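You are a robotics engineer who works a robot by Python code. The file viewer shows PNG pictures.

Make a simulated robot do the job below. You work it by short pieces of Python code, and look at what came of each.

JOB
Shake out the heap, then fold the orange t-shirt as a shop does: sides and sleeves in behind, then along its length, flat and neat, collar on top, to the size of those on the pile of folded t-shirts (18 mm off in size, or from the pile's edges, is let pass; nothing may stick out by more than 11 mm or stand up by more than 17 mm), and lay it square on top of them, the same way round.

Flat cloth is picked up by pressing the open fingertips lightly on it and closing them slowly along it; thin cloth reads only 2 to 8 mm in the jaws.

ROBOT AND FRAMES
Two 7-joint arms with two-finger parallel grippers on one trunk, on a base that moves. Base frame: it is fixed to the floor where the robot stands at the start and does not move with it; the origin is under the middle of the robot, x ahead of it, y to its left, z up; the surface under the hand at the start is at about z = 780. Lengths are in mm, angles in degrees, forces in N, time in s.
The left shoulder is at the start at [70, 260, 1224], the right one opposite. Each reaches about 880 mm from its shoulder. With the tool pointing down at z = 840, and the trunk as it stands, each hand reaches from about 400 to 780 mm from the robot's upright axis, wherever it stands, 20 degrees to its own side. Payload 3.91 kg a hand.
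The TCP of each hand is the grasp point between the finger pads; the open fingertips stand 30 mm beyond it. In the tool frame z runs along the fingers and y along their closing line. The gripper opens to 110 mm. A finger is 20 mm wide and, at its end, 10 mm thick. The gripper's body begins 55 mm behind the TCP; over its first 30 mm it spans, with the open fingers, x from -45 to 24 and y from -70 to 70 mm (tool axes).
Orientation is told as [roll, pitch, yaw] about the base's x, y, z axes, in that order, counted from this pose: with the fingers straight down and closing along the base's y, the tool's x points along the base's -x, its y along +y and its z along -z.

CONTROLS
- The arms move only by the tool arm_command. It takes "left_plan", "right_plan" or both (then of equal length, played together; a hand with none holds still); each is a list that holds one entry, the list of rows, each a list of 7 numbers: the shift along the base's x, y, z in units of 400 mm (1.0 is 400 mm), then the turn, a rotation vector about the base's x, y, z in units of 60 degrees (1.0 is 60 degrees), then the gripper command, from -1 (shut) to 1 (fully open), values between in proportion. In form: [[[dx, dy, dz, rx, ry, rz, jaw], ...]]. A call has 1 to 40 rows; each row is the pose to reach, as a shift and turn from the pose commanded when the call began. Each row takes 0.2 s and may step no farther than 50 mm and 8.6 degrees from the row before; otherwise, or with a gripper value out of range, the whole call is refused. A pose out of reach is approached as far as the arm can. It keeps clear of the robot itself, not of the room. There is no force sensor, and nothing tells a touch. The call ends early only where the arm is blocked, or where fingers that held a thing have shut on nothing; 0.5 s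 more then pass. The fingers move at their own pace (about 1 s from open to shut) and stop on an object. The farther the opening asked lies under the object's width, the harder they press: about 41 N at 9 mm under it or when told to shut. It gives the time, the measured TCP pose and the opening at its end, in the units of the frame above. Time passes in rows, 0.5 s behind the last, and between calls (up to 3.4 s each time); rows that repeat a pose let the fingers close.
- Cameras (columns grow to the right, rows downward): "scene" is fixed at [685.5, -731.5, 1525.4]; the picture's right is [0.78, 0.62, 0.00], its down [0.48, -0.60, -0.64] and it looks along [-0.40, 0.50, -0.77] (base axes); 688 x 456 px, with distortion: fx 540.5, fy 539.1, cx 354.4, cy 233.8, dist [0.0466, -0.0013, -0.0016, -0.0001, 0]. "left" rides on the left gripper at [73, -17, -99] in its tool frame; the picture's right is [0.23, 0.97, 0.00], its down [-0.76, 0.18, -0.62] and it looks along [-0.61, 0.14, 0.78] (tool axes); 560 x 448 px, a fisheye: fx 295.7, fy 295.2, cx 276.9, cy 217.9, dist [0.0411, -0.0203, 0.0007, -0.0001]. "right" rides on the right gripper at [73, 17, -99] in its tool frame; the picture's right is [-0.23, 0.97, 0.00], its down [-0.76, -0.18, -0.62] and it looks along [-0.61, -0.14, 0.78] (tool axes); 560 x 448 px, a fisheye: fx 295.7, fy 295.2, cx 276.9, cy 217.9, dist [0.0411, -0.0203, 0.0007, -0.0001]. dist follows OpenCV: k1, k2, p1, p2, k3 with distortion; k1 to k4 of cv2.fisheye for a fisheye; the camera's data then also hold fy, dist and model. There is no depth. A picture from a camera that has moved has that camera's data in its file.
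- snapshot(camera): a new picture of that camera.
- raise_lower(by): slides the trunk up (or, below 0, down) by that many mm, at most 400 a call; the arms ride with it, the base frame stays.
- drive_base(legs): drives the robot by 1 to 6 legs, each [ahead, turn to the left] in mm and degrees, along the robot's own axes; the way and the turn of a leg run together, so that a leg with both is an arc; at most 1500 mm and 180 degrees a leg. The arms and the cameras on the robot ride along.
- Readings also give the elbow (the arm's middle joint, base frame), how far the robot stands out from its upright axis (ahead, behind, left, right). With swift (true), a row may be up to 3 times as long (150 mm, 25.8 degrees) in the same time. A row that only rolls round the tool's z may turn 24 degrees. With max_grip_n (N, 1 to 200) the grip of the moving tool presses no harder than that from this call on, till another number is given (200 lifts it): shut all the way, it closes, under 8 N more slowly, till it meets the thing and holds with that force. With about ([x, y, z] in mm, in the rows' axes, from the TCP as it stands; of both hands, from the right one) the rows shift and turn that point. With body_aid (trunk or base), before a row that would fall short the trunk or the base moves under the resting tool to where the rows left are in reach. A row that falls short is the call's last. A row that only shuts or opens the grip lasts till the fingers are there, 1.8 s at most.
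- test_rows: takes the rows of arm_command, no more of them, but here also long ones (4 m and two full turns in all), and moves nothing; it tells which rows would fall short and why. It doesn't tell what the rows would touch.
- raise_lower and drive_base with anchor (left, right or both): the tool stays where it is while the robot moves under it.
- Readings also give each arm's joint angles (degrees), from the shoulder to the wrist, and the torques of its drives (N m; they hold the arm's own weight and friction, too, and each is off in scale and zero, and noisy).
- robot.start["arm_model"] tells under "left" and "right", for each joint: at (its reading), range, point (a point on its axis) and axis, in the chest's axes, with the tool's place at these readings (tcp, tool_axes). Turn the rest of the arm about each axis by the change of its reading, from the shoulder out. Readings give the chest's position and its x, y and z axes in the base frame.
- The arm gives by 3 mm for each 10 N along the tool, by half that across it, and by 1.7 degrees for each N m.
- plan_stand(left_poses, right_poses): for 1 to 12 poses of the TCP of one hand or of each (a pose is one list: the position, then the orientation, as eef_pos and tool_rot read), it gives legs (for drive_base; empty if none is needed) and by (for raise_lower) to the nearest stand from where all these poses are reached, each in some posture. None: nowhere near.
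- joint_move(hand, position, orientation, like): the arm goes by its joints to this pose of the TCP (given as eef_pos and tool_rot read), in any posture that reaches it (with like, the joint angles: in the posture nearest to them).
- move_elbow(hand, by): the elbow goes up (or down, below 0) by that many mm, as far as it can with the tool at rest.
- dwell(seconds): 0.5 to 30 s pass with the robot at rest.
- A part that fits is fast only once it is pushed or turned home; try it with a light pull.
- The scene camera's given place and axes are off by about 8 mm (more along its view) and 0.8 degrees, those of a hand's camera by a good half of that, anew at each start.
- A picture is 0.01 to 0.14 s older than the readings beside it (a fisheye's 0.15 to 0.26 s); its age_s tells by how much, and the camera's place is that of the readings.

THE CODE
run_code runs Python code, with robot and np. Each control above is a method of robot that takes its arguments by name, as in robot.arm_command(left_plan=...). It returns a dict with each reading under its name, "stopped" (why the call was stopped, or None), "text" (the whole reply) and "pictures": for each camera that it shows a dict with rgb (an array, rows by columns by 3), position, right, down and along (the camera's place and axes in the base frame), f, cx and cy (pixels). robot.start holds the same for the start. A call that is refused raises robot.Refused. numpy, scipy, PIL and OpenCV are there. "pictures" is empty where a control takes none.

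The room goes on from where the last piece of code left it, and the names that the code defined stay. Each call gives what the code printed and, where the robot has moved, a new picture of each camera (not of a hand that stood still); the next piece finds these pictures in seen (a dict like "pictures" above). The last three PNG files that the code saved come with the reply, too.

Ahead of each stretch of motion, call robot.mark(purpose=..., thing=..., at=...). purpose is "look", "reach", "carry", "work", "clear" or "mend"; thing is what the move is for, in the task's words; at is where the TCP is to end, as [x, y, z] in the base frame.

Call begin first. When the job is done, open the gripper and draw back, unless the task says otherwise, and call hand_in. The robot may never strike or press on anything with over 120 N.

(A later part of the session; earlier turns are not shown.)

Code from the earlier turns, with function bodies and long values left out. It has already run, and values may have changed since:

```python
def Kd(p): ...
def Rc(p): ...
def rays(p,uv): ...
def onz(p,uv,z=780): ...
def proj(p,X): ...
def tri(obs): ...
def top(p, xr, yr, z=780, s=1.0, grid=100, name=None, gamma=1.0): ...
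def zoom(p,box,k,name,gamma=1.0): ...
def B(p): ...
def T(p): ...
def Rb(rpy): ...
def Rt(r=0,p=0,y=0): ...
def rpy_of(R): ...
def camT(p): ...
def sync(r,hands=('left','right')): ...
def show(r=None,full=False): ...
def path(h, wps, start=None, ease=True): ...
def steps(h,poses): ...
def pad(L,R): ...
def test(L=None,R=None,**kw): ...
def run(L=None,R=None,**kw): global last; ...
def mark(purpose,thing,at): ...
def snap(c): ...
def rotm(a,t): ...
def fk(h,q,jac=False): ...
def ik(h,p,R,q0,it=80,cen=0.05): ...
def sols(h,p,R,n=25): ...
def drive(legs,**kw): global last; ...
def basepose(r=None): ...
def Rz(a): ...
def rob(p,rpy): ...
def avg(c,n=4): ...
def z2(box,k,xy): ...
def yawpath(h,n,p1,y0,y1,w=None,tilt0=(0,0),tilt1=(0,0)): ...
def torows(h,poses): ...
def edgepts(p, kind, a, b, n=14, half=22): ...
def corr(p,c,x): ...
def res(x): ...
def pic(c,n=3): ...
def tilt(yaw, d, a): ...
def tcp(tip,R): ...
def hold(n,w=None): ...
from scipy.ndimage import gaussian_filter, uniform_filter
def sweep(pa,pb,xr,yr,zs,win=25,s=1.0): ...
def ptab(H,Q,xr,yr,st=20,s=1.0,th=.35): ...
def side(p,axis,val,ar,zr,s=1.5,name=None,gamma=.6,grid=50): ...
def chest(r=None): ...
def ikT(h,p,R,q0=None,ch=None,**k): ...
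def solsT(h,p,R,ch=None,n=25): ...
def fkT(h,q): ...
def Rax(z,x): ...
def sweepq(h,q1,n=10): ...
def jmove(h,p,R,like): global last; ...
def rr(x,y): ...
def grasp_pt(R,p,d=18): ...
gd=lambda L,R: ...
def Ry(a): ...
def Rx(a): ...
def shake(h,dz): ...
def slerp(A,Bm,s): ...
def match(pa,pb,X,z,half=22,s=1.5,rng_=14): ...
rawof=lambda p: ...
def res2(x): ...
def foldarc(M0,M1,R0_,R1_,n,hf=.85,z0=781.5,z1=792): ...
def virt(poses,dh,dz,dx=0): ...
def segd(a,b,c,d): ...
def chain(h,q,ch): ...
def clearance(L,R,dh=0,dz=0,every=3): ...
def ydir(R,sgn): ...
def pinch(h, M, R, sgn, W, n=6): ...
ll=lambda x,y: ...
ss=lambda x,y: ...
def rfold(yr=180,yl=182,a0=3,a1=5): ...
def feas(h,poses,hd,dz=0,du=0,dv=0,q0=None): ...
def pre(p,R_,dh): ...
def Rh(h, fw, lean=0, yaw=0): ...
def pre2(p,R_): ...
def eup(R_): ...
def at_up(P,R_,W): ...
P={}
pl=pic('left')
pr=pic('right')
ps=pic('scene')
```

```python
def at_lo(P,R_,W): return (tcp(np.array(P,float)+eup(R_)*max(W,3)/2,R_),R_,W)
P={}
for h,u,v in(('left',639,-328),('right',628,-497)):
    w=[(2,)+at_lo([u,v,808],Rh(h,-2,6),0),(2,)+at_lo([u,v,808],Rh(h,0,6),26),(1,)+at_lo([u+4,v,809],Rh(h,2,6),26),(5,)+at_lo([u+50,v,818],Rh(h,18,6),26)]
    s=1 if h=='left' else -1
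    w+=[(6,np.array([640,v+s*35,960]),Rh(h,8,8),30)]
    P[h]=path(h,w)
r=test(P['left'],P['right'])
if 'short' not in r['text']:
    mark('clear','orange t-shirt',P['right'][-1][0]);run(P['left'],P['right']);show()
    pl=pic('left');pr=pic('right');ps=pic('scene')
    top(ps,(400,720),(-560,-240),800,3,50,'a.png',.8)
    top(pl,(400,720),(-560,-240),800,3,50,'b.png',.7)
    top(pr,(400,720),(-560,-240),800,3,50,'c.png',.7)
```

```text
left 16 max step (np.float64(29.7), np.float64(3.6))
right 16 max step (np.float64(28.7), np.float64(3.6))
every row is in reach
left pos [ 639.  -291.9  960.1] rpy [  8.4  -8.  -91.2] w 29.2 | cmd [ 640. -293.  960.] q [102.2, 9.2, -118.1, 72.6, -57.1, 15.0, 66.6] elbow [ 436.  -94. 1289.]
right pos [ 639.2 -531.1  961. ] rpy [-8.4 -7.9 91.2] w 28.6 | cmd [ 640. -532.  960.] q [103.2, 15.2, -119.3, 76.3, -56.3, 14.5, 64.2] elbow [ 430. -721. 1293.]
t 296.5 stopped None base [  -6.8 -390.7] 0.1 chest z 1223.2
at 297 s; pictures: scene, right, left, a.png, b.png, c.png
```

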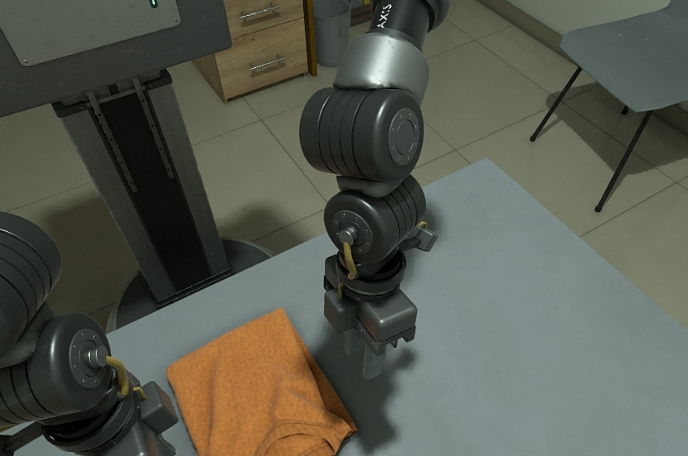

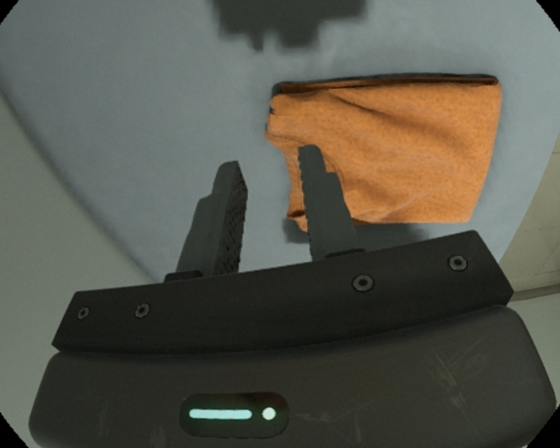

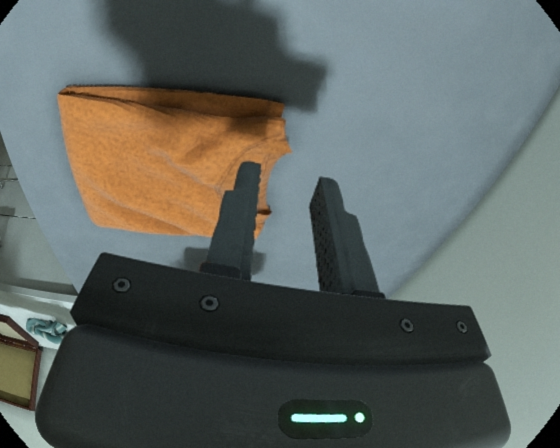

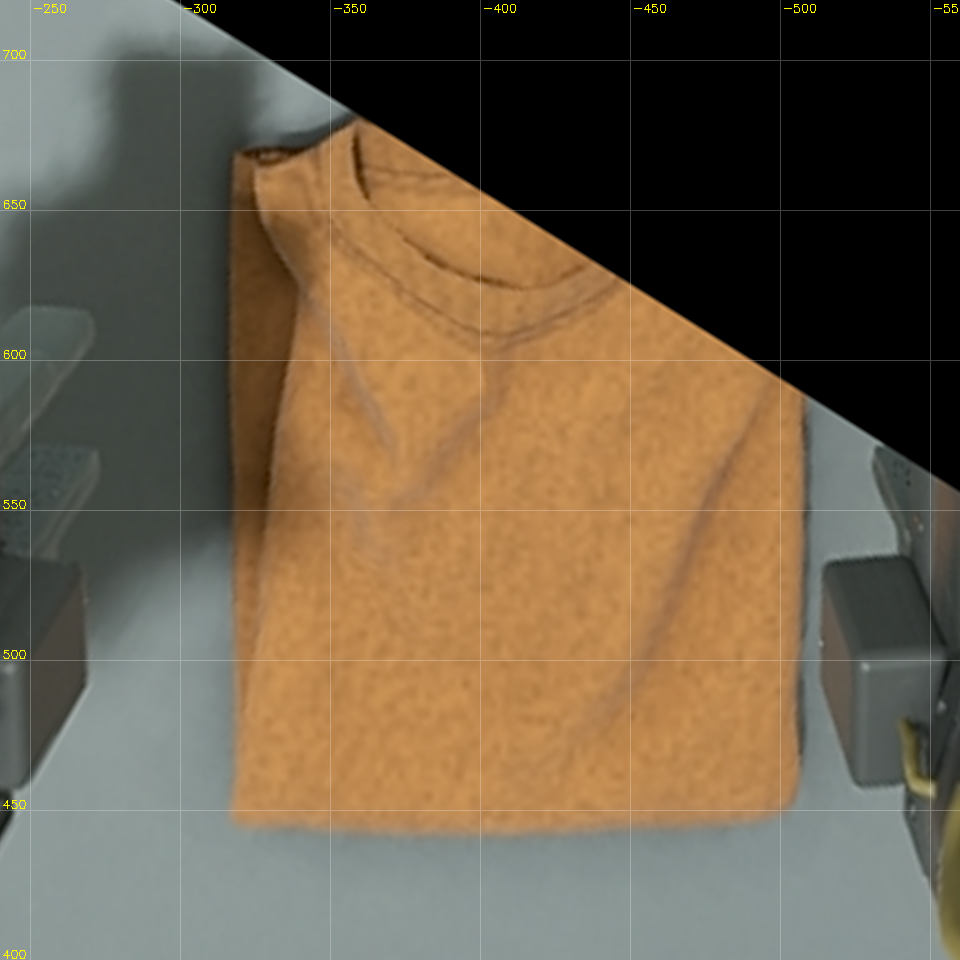

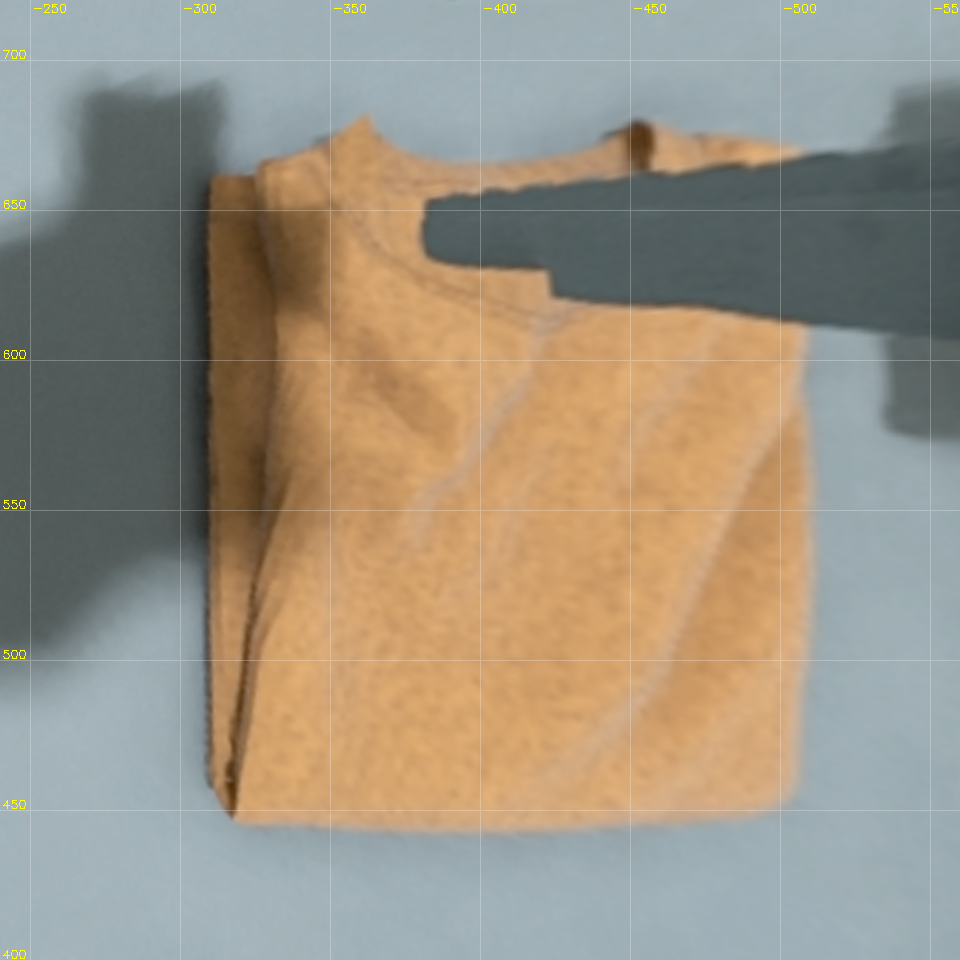

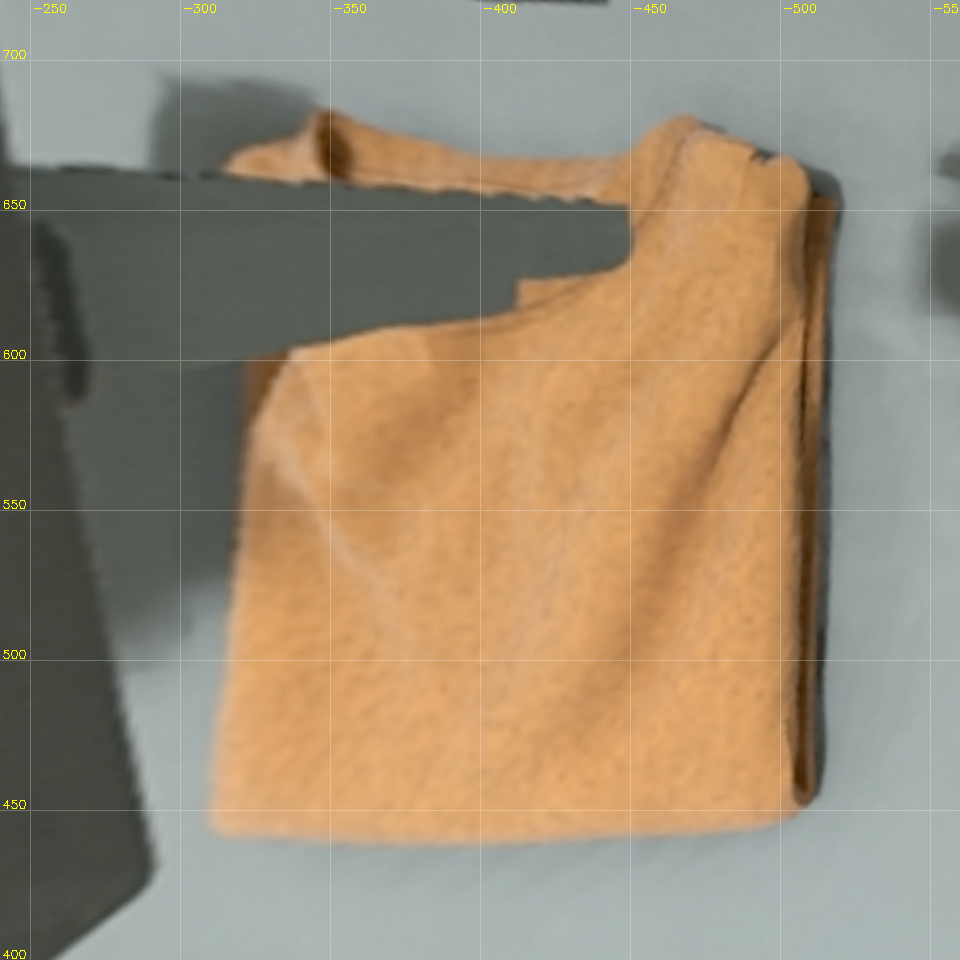

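```python
def sweep3(pairs,xr,yr,zs,win=21,s=1.0):
    sc=0
    for pa,pb in pairs:
        c=[]
        for z in zs:
            ims=[]
            for p in(pa,pb):
                rgb=top(p,xr,yr,z,s,0).astype(float);m=(rgb[...,0]>1.3*rgb[...,2]+5).astype(float)
                a=np.log(rgb.mean(2)+10);g=lambda x,sg:gaussian_filter(x*m,sg)/(gaussian_filter(m,sg)+1e-6)
                ims.append((np.clip(g(a,1.3*s)-g(a,4*s),-.025,.025)*m,m))
            (a,ma),(b,mb)=ims;m=ma*mb;w=win*s/3.5;f=lambda x:gaussian_filter(x*m,w)
            c.append(f(a*b)/np.sqrt(f(a*a)*f(b*b)+1e-12)*np.clip(gaussian_filter(m,w)*1.5,0,1))
        sc=sc+np.array(c)
    sc/=len(pairs);return np.array(zs)[sc.argmax(0)],sc.max(0)
XR,YR=(435,690),(-520,-305)
H,Q=sweep3([(pl,pr),(pl,ps),(pr,ps)],XR,YR,np.arange(782,845,1.),win=24)
ptab(H,Q,XR,YR,st=12,th=.12)
zoom(pl,(40,60,320,260),4,'b.png',.7);zoom(pr,(250,50,530,250),4,'c.png',.7);zoom(ps,(150,290,380,456),5,'a.png',.7)
plF,prF,psF=pl,pr,ps
```

```text
-311  -323  -335  -347  -359  -371  -383  -395  -407  -419  -431  -443  -455  -467  -479  -491  -503  -515
  684     .     .     .     .     .     .     .     .     .     .     .     .     .     .     .     .     .     .
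  672     .     .   807   808   809   782     .     .     .     .     .     .   793   793   794     .     .     .
  660     .   802   807   807   809   810   820   826   832   833     .     .     .     .     .     .     .     .
  648     .   803   806   808   807     .   788   826     .     .     .     .     .     .     .     .     .     .
  636     .   796   796   807   806   806   789     .     .     .     .     .     .     .     .     .     .     .
  624   790   792     .   809   807   807   790   789   811   809   808   809     .     .     .     .     .     .
  612   790   791   790   782   814   814   814   815   815   809   808   788   814   814   812     .     .     .
  600     .   791   800   801   785   821   820   819   815   813   812   813   814   814   814   812   802     .
  588   791   791   804   808   817   823   822   819   814   812   813   813   812   815   814   813   799     .
  576   792   791   804   808   819   824   824   818   810   810   813   813   813   814   813   813   796   796
  564   794   796   808   808   829   818   819   818   809   808   812   813   814   814   813   814   805   795
  552   795   797   808   805   829   817   817   809   809   807   811   813   815   814   814   811   804     .
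  540   796   797   807   804   803   815   807   808   806   806   810   815   813   813   813   812   804     .
  528   796   797   809   808   834   803   806   805   805   806   812   815   813   812   809   810   805     .
  516   797   799   809   808   803   803   806   805   805   803   812   815   812   811   809   809   804     .
  504   797   799   809   808   803   803   805   805   805   811   811   815   812   810   810   809   803     .
  492   798   807   810   808   804   803   805   807   809   811   815   816   815   814   814   808   797     .
  480   799   809   809   809   807   803   807   810   810   815   815   814   814   813   813   808   795   795
  468     .   786   811   811   810   811   811   811   811   815   815   810   809   799   807   807   802     .
  456     .   805   810   811   811   811   811   812   789   789   811   811   782   806   806   804     .     .
  444     .   785   792   792   782   783     .     .     .     .     .     .     .     .   787   788     .     .
at 297 s; pictures: b.png, c.png, a.png
```

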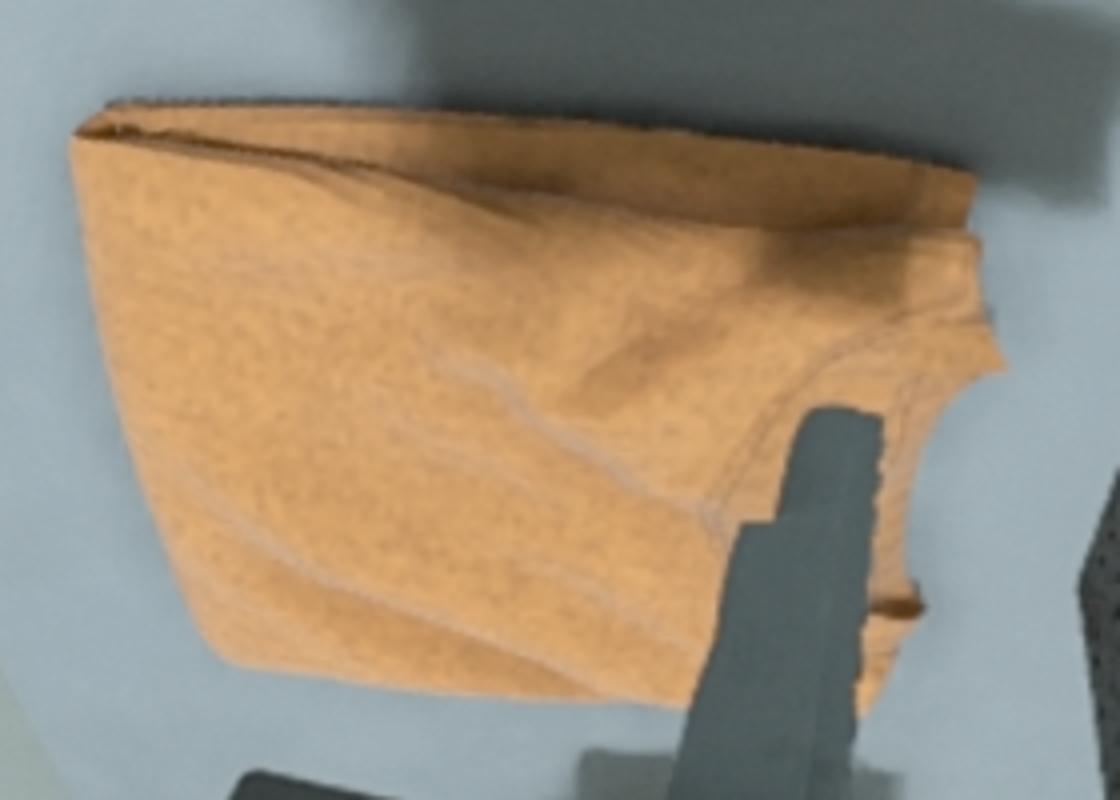

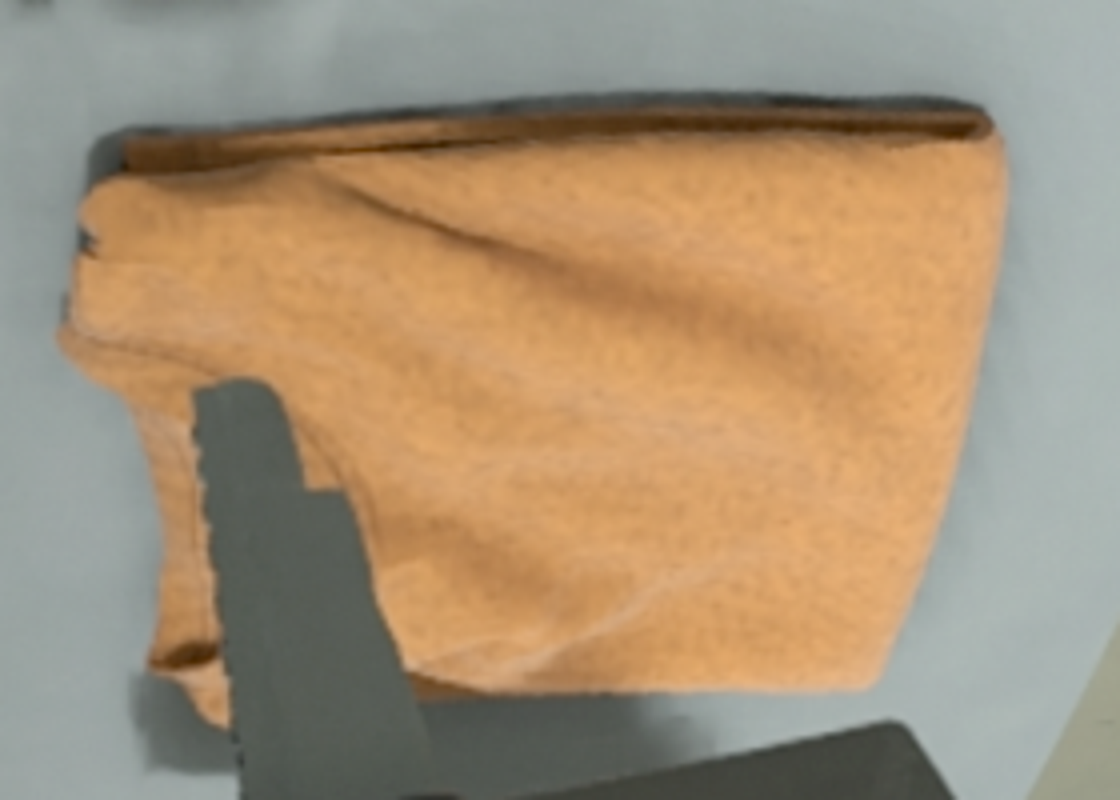

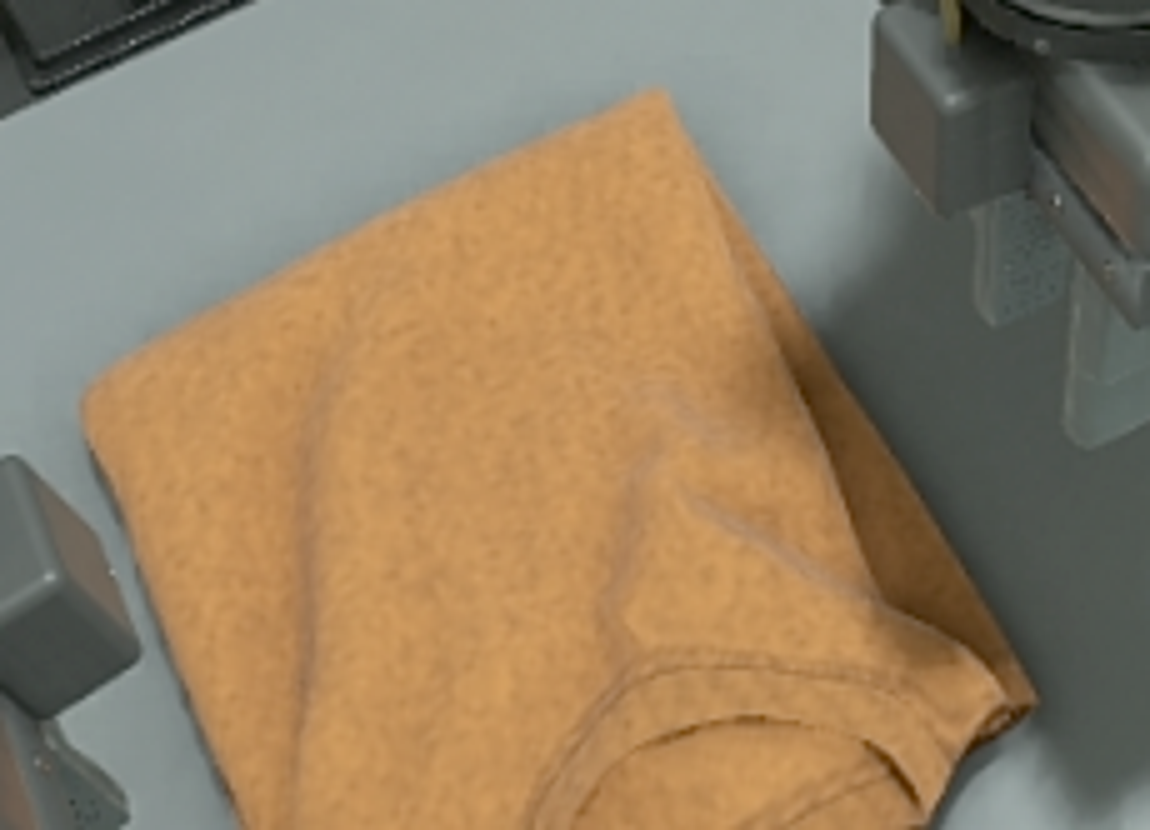

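```python
G={'left':(473,-331,50),'right':(476,-490,50)}
A={};Bq={}
for h in G:
    u,v,W=G[h];a0=np.degrees(np.arcsin(6/(W+5)))
    A[h]=path(h,[(8,)+at_up([u+2,v,835],Rh(h,a0,4),W),(4,)+at_up([u,v,787],Rh(h,a0,3),W)])
    Bq[h]=[]
    for i in range(1,9):
        w=W*(1-i/8);a=min(20,np.degrees(np.arcsin(6/(max(w,8)+5))));p,R_,_=at_up([u,v,787],Rh(h,a,3),max(w,8));Bq[h].append((p,R_,w))
    Bq[h].append(Bq[h][-1])
r=test(A['left']+Bq['left'],A['right']+Bq['right']);clearance(A['left']+Bq['left'],A['right']+Bq['right'],every=5)
o,h0=basepose();res=[]
for bu,bv,hd in((126,-439,-40),(100,-450,-40),(70,-450,-40),(100,-450,-48),(126,-450,-48),(70,-450,-33),(100,-450,-33),(126,-450,-55)):
  for dz in(0,):
    out=[]
    for h,v in(('left',-828),('right',-987)):
        Pp=[(tcp([u,v,z],Rh(h,a,l)),Rh(h,a,l),0) for u,z,a,l in((625,1070,15,6),(520,960,15,6),(410,850,15,8),(365,858,5,8))]
        out.append([(e,m) for e,m,q in feas(h,Pp,hd,dz,bu-o[0],bv-o[1])])
    print(bu,bv,hd,dz,out)
```

```text
left 21 max step (np.float64(39.3), np.float64(5.4))
right 21 max step (np.float64(38.9), np.float64(5.4))
every row is in reach
0 min axis gap 236 [3, 3] [([100, 10, -114, 73, -61, 12, 66], np.float64(0.0)), ([101, 16, -115, 77, -60, 12, 63], np.float64(0.0))]
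5 min axis gap 176 [3, 3] [([94, 11, -111, 105, -65, -8, 92], np.float64(0.0)), ([94, 18, -112, 109, -64, -9, 89], np.float64(0.0))]
10 min axis gap 162 [3, 3] [([85, 8, -114, 104, -65, -17, 93], np.float64(0.0)), ([85, 15, -114, 107, -64, -18, 90], np.float64(0.0))]
15 min axis gap 162 [3, 3] [([83, 8, -113, 104, -66, -24, 94], np.float64(0.0)), ([83, 15, -113, 108, -65, -25, 90], np.float64(0.0))]
20 min axis gap 162 [3, 3] [([82, 7, -115, 107, -68, -35, 98], np.float64(0.0)), ([82, 15, -114, 111, -67, -37, 94], np.float64(0.0))]
20 min axis gap 162 [3, 3] [([82, 7, -114, 107, -68, -35, 98], np.float64(0.0)), ([81, 15, -113, 111, -67, -37, 93], np.float64(0.0))]
126 -439 -40 0 [[(0.0, 7), (0.0, 10), (3.5, 0), (0.0, 1)], [(0.0, 13), (0.0, 18), (0.0, 25), (0.0, 17)]]
100 -450 -40 0 [[(0.0, 7), (0.0, 11), (0.0, 3), (0.0, 5)], [(0.0, 2), (0.0, 23), (0.0, 27), (0.0, 18)]]
70 -450 -40 0 [[(0.0, 6), (0.0, 11), (0.0, 7), (0.0, 9)], [(86.5, 0), (0.0, 18), (0.0, 25), (0.0, 17)]]
100 -450 -48 0 [[(0.0, 8), (0.0, 12), (0.0, 10), (0.0, 12)], [(85.6, 0), (0.0, 18), (0.0, 24), (0.0, 17)]]
126 -450 -48 0 [[(0.0, 8), (0.0, 12), (0.0, 8), (0.0, 10)], [(34.2, 0), (0.0, 19), (0.0, 25), (0.0, 18)]]
70 -450 -33 0 [[(0.0, 4), (0.0, 7), (5.2, 0), (0.0, 1)], [(0.0, 4), (0.0, 21), (0.0, 27), (0.0, 18)]]
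100 -450 -33 0 [[(0.0, 5), (0.0, 5), (29.3, 0), (16.4, 0)], [(0.0, 15), (0.0, 16), (0.0, 24), (0.0, 16)]]
126 -450 -55 0 [[(0.0, 8), (0.0, 12), (0.0, 9), (0.0, 11)], [(115.4, 0), (0.0, 19), (0.0, 24), (0.0, 17)]]
at 297 s; pictures: scene
```

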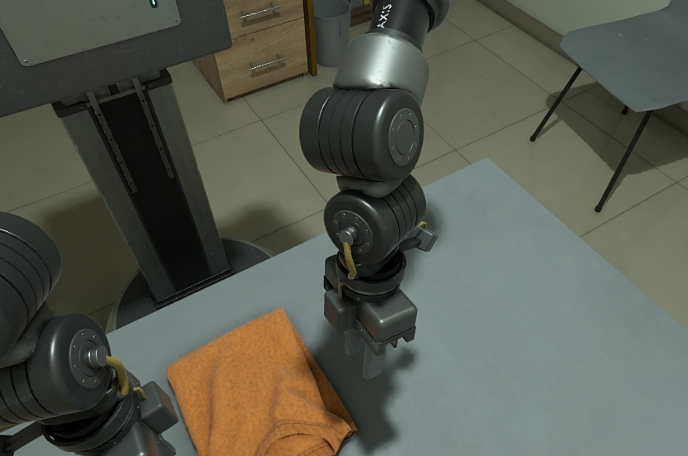

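```python
mark('reach','folded orange t-shirt',A['right'][-1][0]);run(A['left'],A['right']);show()
pl=pic('left');pr=pic('right');ps=pic('scene')
zoom(pl,(150,60,450,290),3,'b.png',.6);zoom(pr,(110,60,410,290),3,'c.png',.6);zoom(ps,(140,256,380,456),4,'a.png',.7)
```

```text
left pos [ 443.1 -329.2  815.4] rpy [  6.6  -2.9 -90.3] w 50.0 | cmd [ 444.9 -329.4  814.1] q [88.6, 6.0, -120.3, 104.4, -58.4, -15.4, 95.8] elbow [ 443. -115. 1198.]
right pos [ 447.  -491.2  815.5] rpy [-6.6 -3.2 90.6] w 50.8 | cmd [ 447.9 -491.6  814.1] q [89.0, 12.9, -121.2, 107.9, -57.1, -16.9, 91.6] elbow [ 439. -706. 1199.]
t 299.4 stopped None base [  -6.8 -390.7] 0.1 chest z 1222.1
at 299 s; pictures: scene, right, left, b.png, c.png, a.png
```

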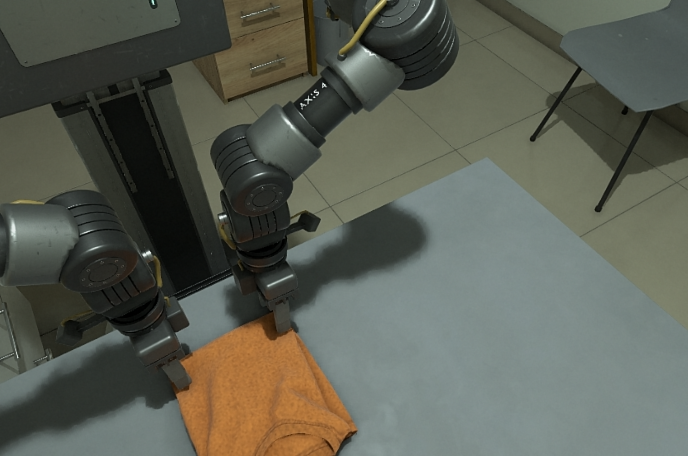

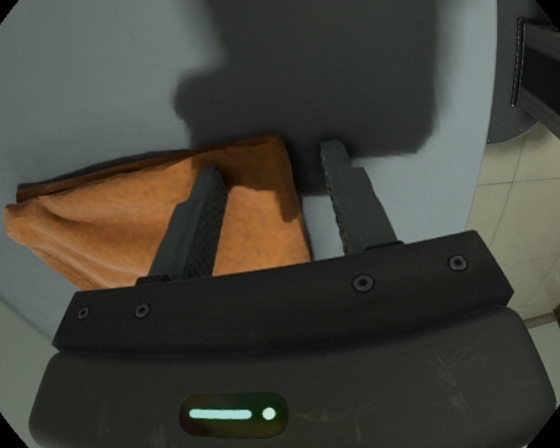

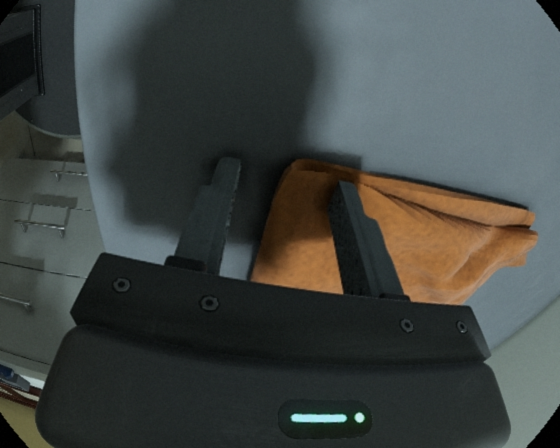

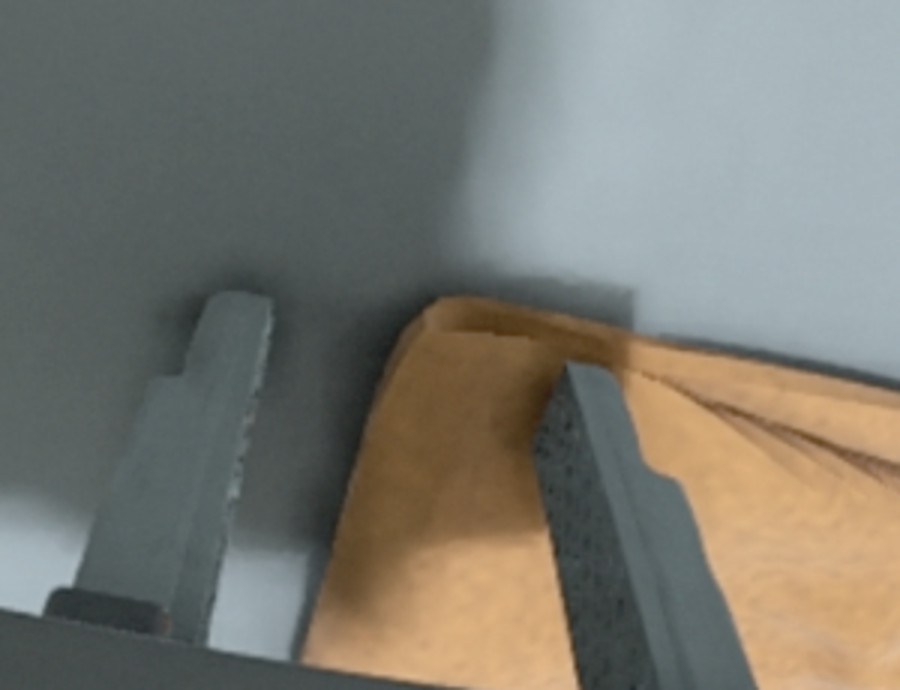

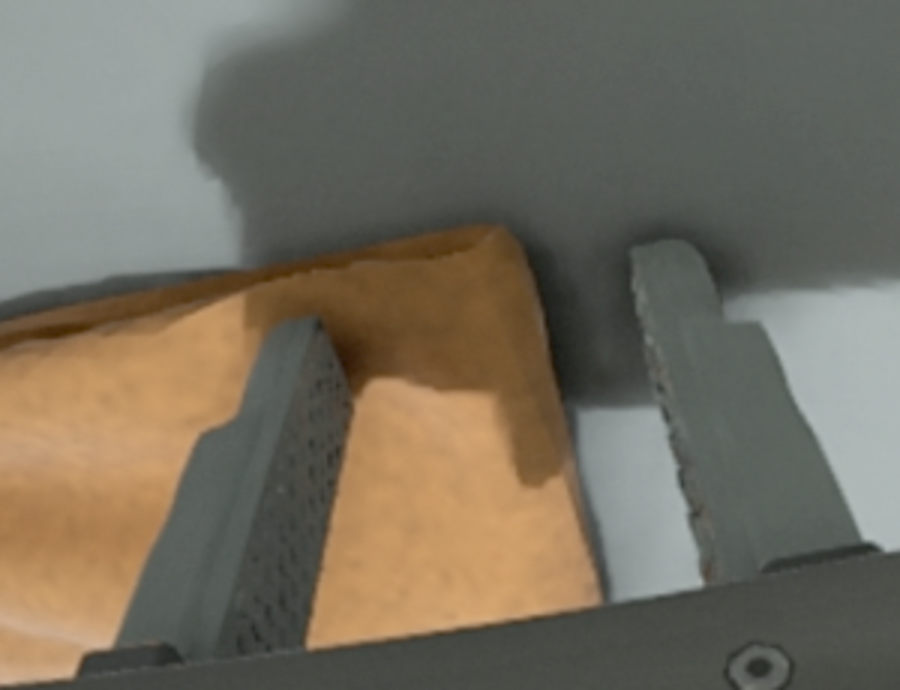

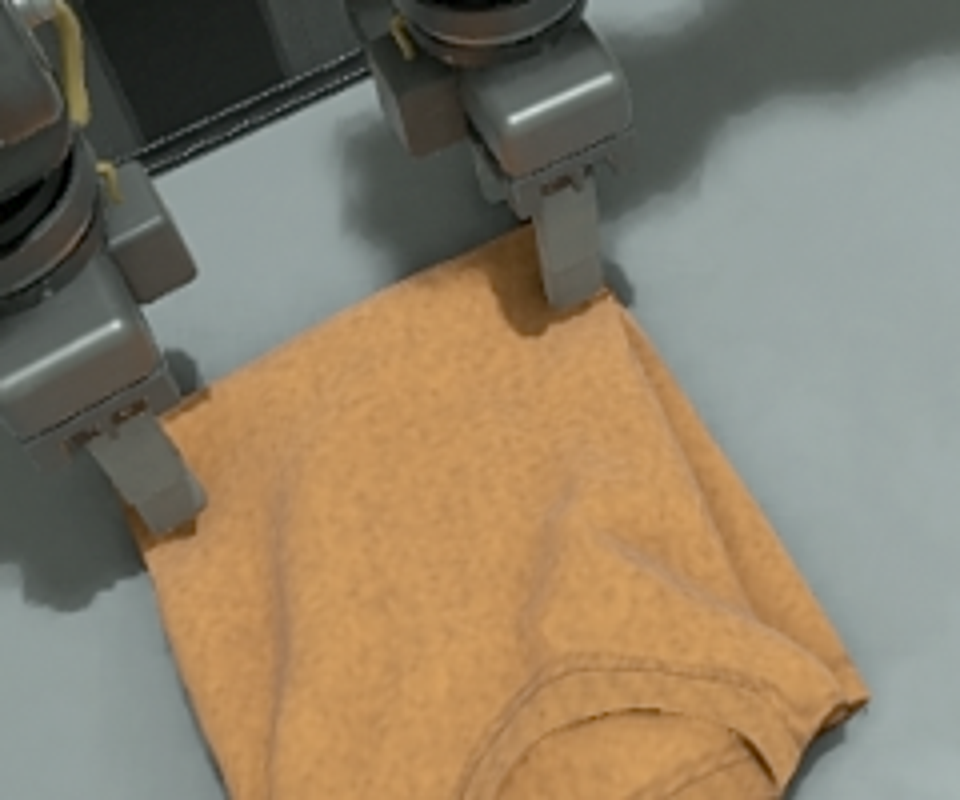

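```python
mark('reach','folded orange t-shirt',Bq['right'][-1][0]);run(Bq['left'],Bq['right']);show()
pl=pic('left');pr=pic('right');ps=pic('scene')
zoom(pl,(150,60,450,290),3,'b.png',.6);zoom(pr,(110,60,410,290),3,'c.png',.6);zoom(ps,(140,256,380,456),4,'a.png',.7)
```

```text
left pos [ 457.2 -328.9  816.8] rpy [ 20.4  -3.  -91.2] w 6.5 | cmd [ 459.  -329.4  813.8] q [88.3, 4.0, -123.2, 108.7, -59.7, -32.3, 101.6] elbow [ 442. -128. 1195.]
right pos [ 460.  -491.   815.9] rpy [-20.2  -2.7  91.3] w 8.6 | cmd [ 462.  -491.6  813.8] q [88.5, 10.7, -124.2, 112.2, -57.9, -34.0, 97.2] elbow [ 440. -693. 1196.]
t 306.5 stopped None base [  -6.8 -390.7] 0.1 chest z 1223.1
at 307 s; pictures: scene, right, left, b.png, c.png, a.png
```

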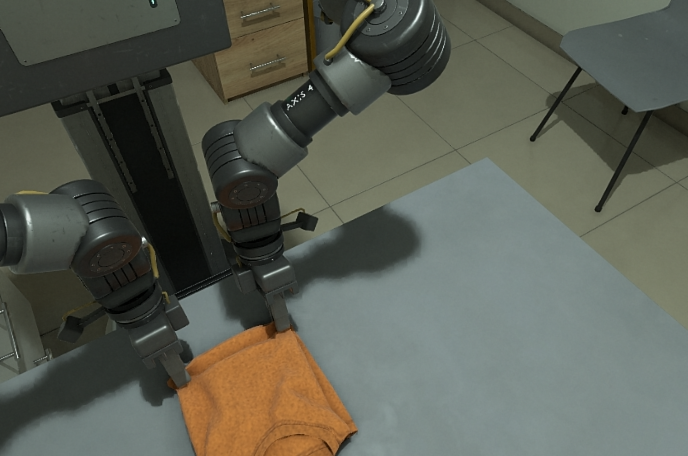

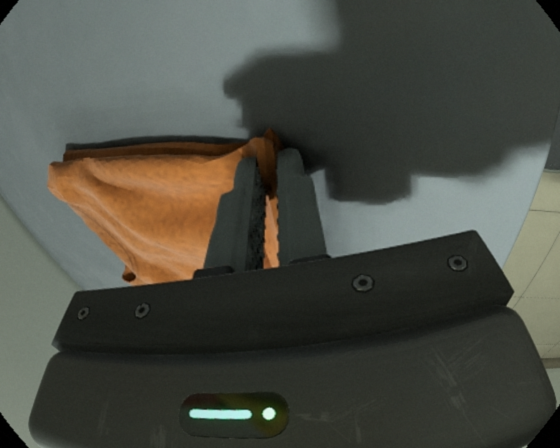

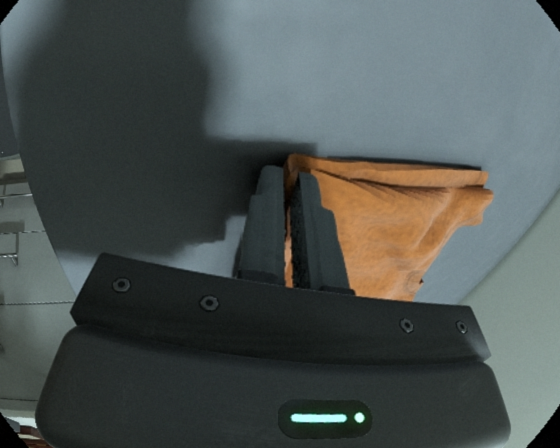

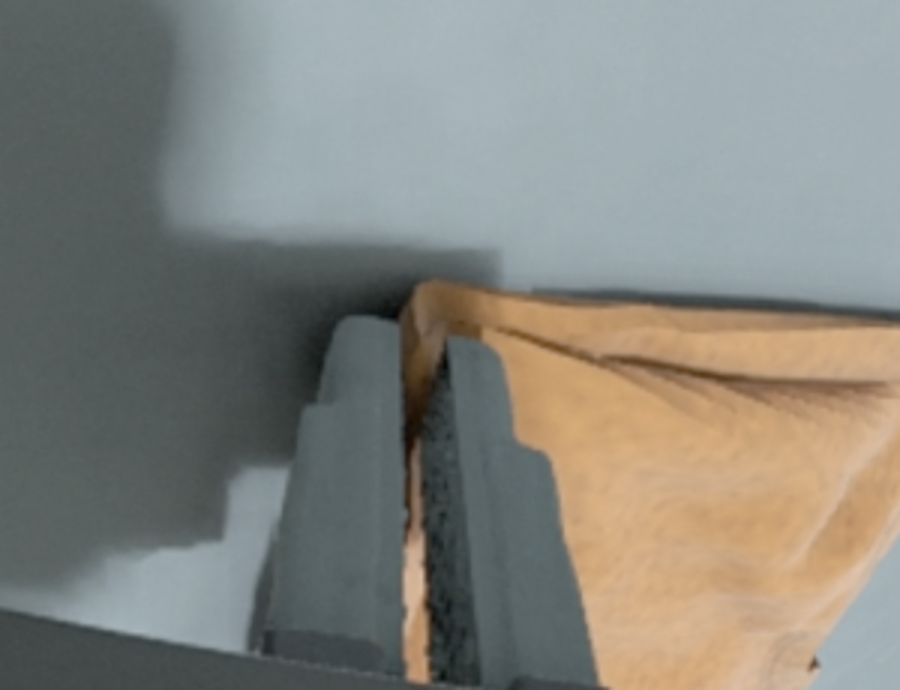

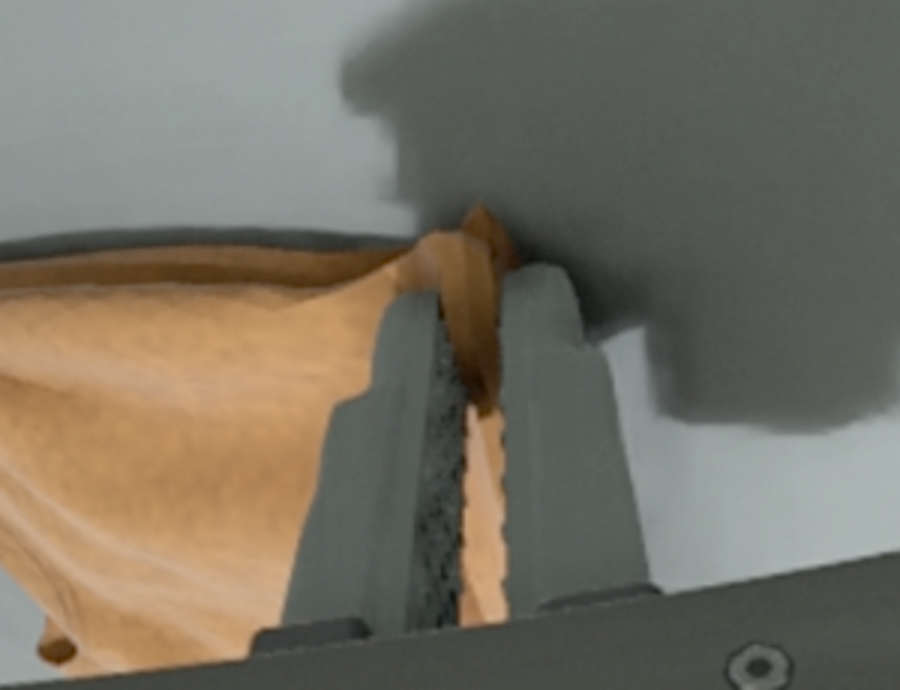

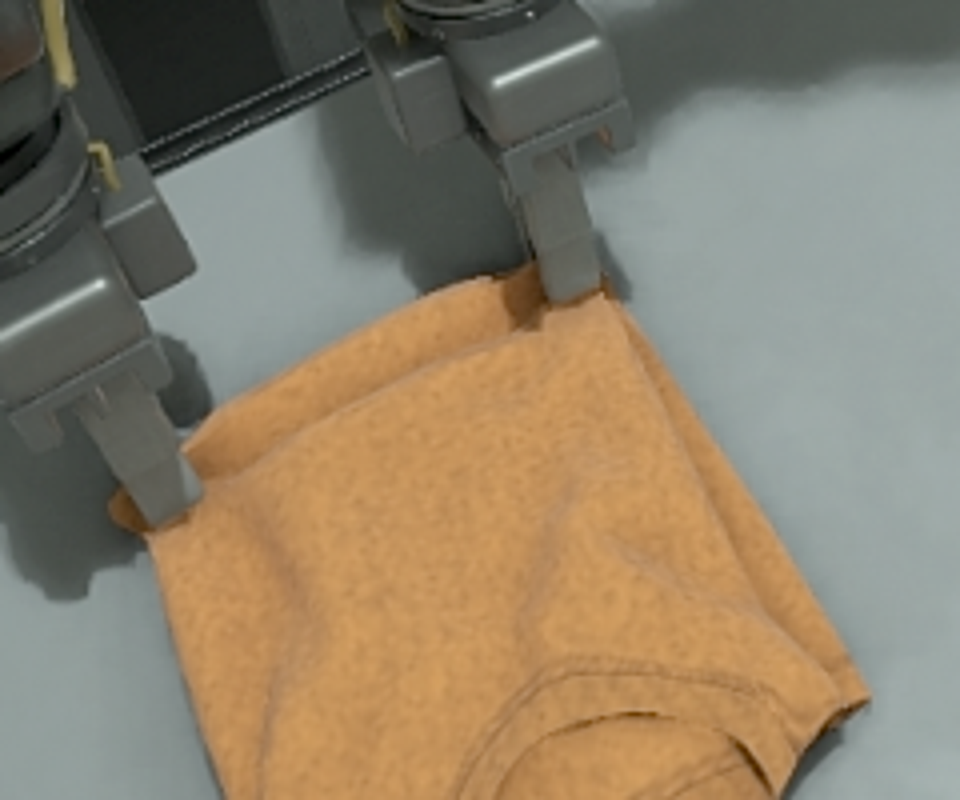

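```python
P={}
for h,v,du in(('left',-330.5,-1.5),('right',-490.5,1.5)):
    w=[]
    for n,u,z,fw in((4,474,835,22),(4,495,920,22),(4,535,1010,18),(4,565,1080,12)):
        R_=Rh(h,fw,4);w.append((n,tcp([u+du,v,z],R_),R_,0))
    P[h]=path(h,w)
r=test(P['left'],P['right'])
if 'short' not in r['text']:
    mark('carry','folded orange t-shirt',[400,-985,875]);run(P['left'],P['right']);show()
    pl=pic('left');pr=pic('right');ps=pic('scene')
    zoom(pl,(150,60,450,290),3,'b.png',.6);zoom(pr,(110,60,410,290),3,'c.png',.6);zoom(ps,(80,200,400,456),3,'a.png',.7)
```

```text
left 16 max step (np.float64(26.1), np.float64(2.0))
right 16 max step (np.float64(26.1), np.float64(2.0))
every row is in reach
left pos [ 556.7 -328.2 1110.1] rpy [ 12.2  -3.9 -90.9] w 6.1 | cmd [ 557.3 -328.4 1109.3] q [119.0, 9.6, -107.2, 93.5, -70.5, 16.1, 84.5] elbow [ 399.  -94. 1398.]
right pos [ 559.7 -492.9 1110.1] rpy [-12.3  -4.2  91. ] w 7.8 | cmd [ 560.3 -492.6 1109.3] q [120.0, 15.6, -109.3, 97.4, -69.2, 15.7, 82.2] elbow [ 392. -722. 1401.]
t 310.4 stopped None base [  -6.8 -390.7] 0.1 chest z 1223.2
at 311 s; pictures: scene, right, left, b.png, c.png, a.png
```

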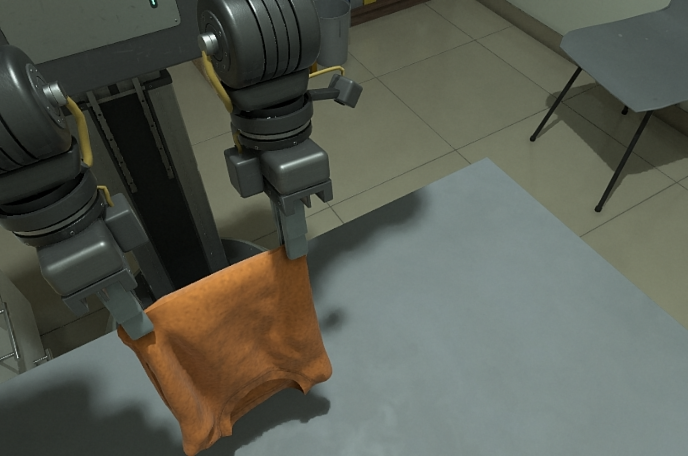

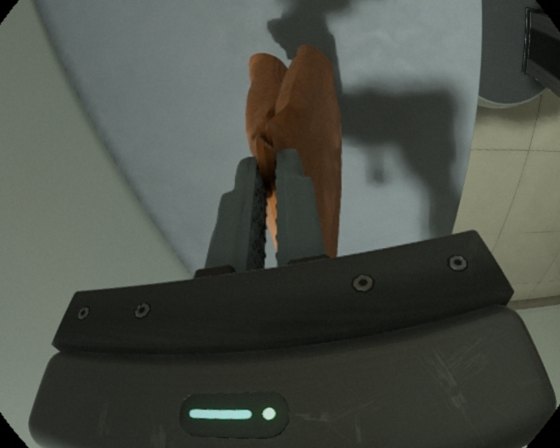

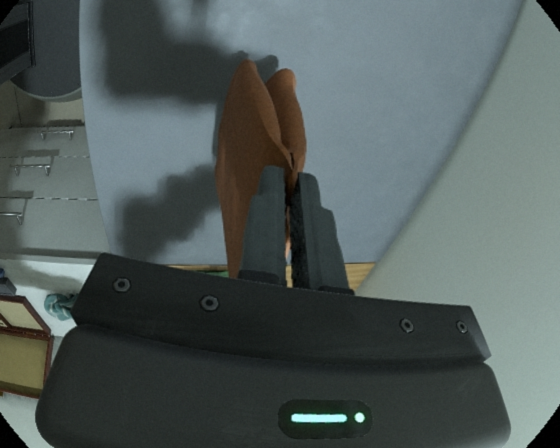

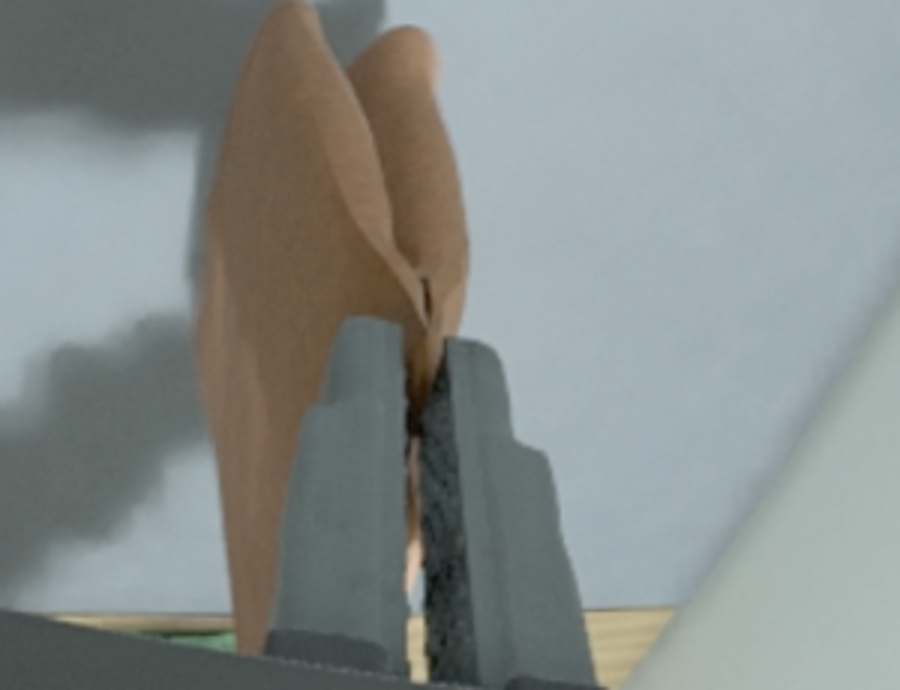

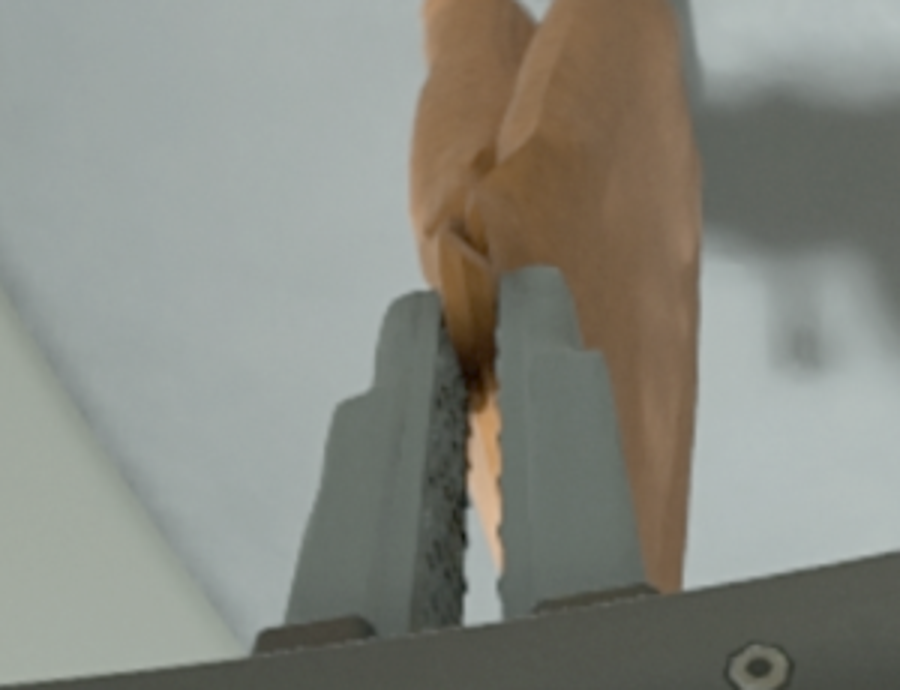

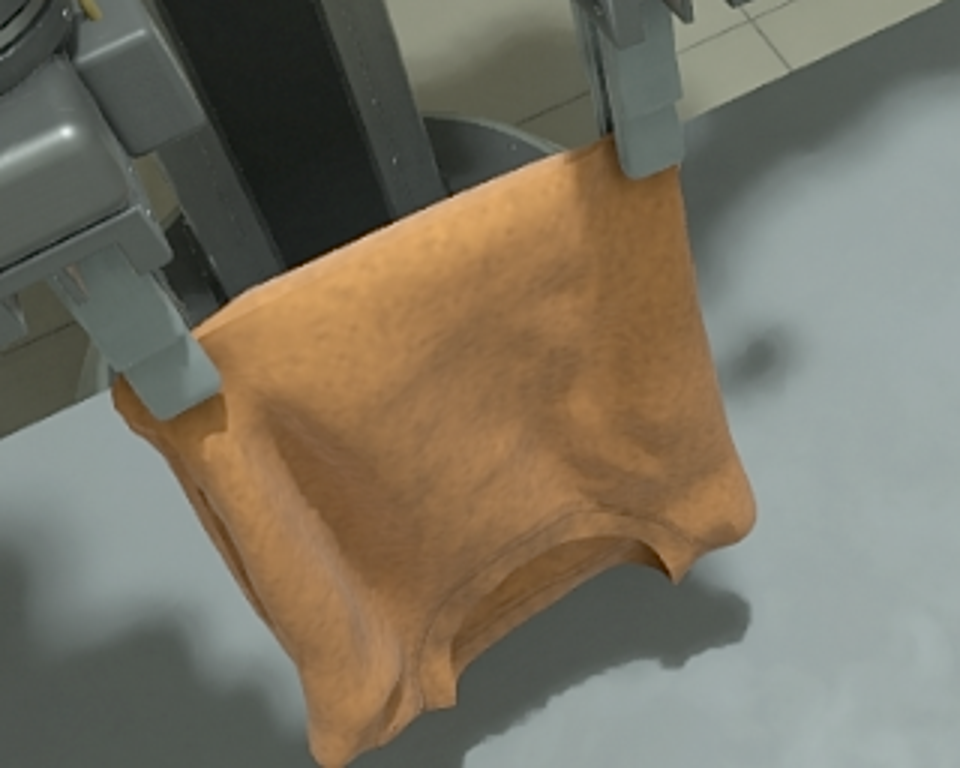

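```python
print('shoulder L',tri([(ps,(331,375)),(pl,(287,70))]),'shoulder R',tri([(ps,(191,455)),(pr,(262,54))]))
print('collar tips at u=585', [ (lambda d,o_:np.round(o_+d*(580-o_[0])/d[0]))(rays(ps,uv)[0],np.array(ps['position'])) for uv in((305,394),(229,435))])
print('hem corners at v', [ (lambda d,o_,v:np.round(o_+d*(v-o_[1])/d[1]))(rays(p_,uv)[0],np.array(p_['position']),v) for p_,uv,v in((pl,(248,59),-313),(pr,(304,45),-509))])
mark('carry','folded orange t-shirt',[400,-985,875])
drive([[25,-19],[103,-22]]);show()
pl=pic('left');pr=pic('right')
zoom(pl,(0,0,560,448),2,'b.png',.7);zoom(pr,(0,0,560,448),2,'c.png',.7)
```

```text
shoulder L (array([ 610.34488342, -323.48238765,  864.94434198]), [1.5, 1.5]) shoulder R (array([ 615.90870298, -507.81904694,  878.63666557]), [1.5, 1.5])
collar tips at u=585 [array([ 580., -350.,  778.]), array([ 580., -465.,  786.])]
hem corners at v [array([ 559., -313.,  893.]), array([ 568., -509.,  881.])]
left pos [ 567.9 -771.6 1109.5] rpy [  12.1   -3.9 -132.8] w 5.7 | cmd [ 567.9 -771.6 1109.5] q [118.8, 9.5, -107.2, 93.4, -70.5, 16.2, 84.2] elbow [ 606. -493. 1398.]
right pos [ 461.1 -895.9 1109.6] rpy [-12.3  -4.   49.5] w 7.6 | cmd [ 461.1 -895.9 1109.6] q [119.9, 15.5, -109.2, 97.5, -69.4, 15.6, 82.2] elbow [ 185. -958. 1400.]
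t 314.7 stopped None base [ 107.1 -443.7] -41.5 chest z 1223.2
at 316 s; pictures: scene, right, left, b.png, c.png
```

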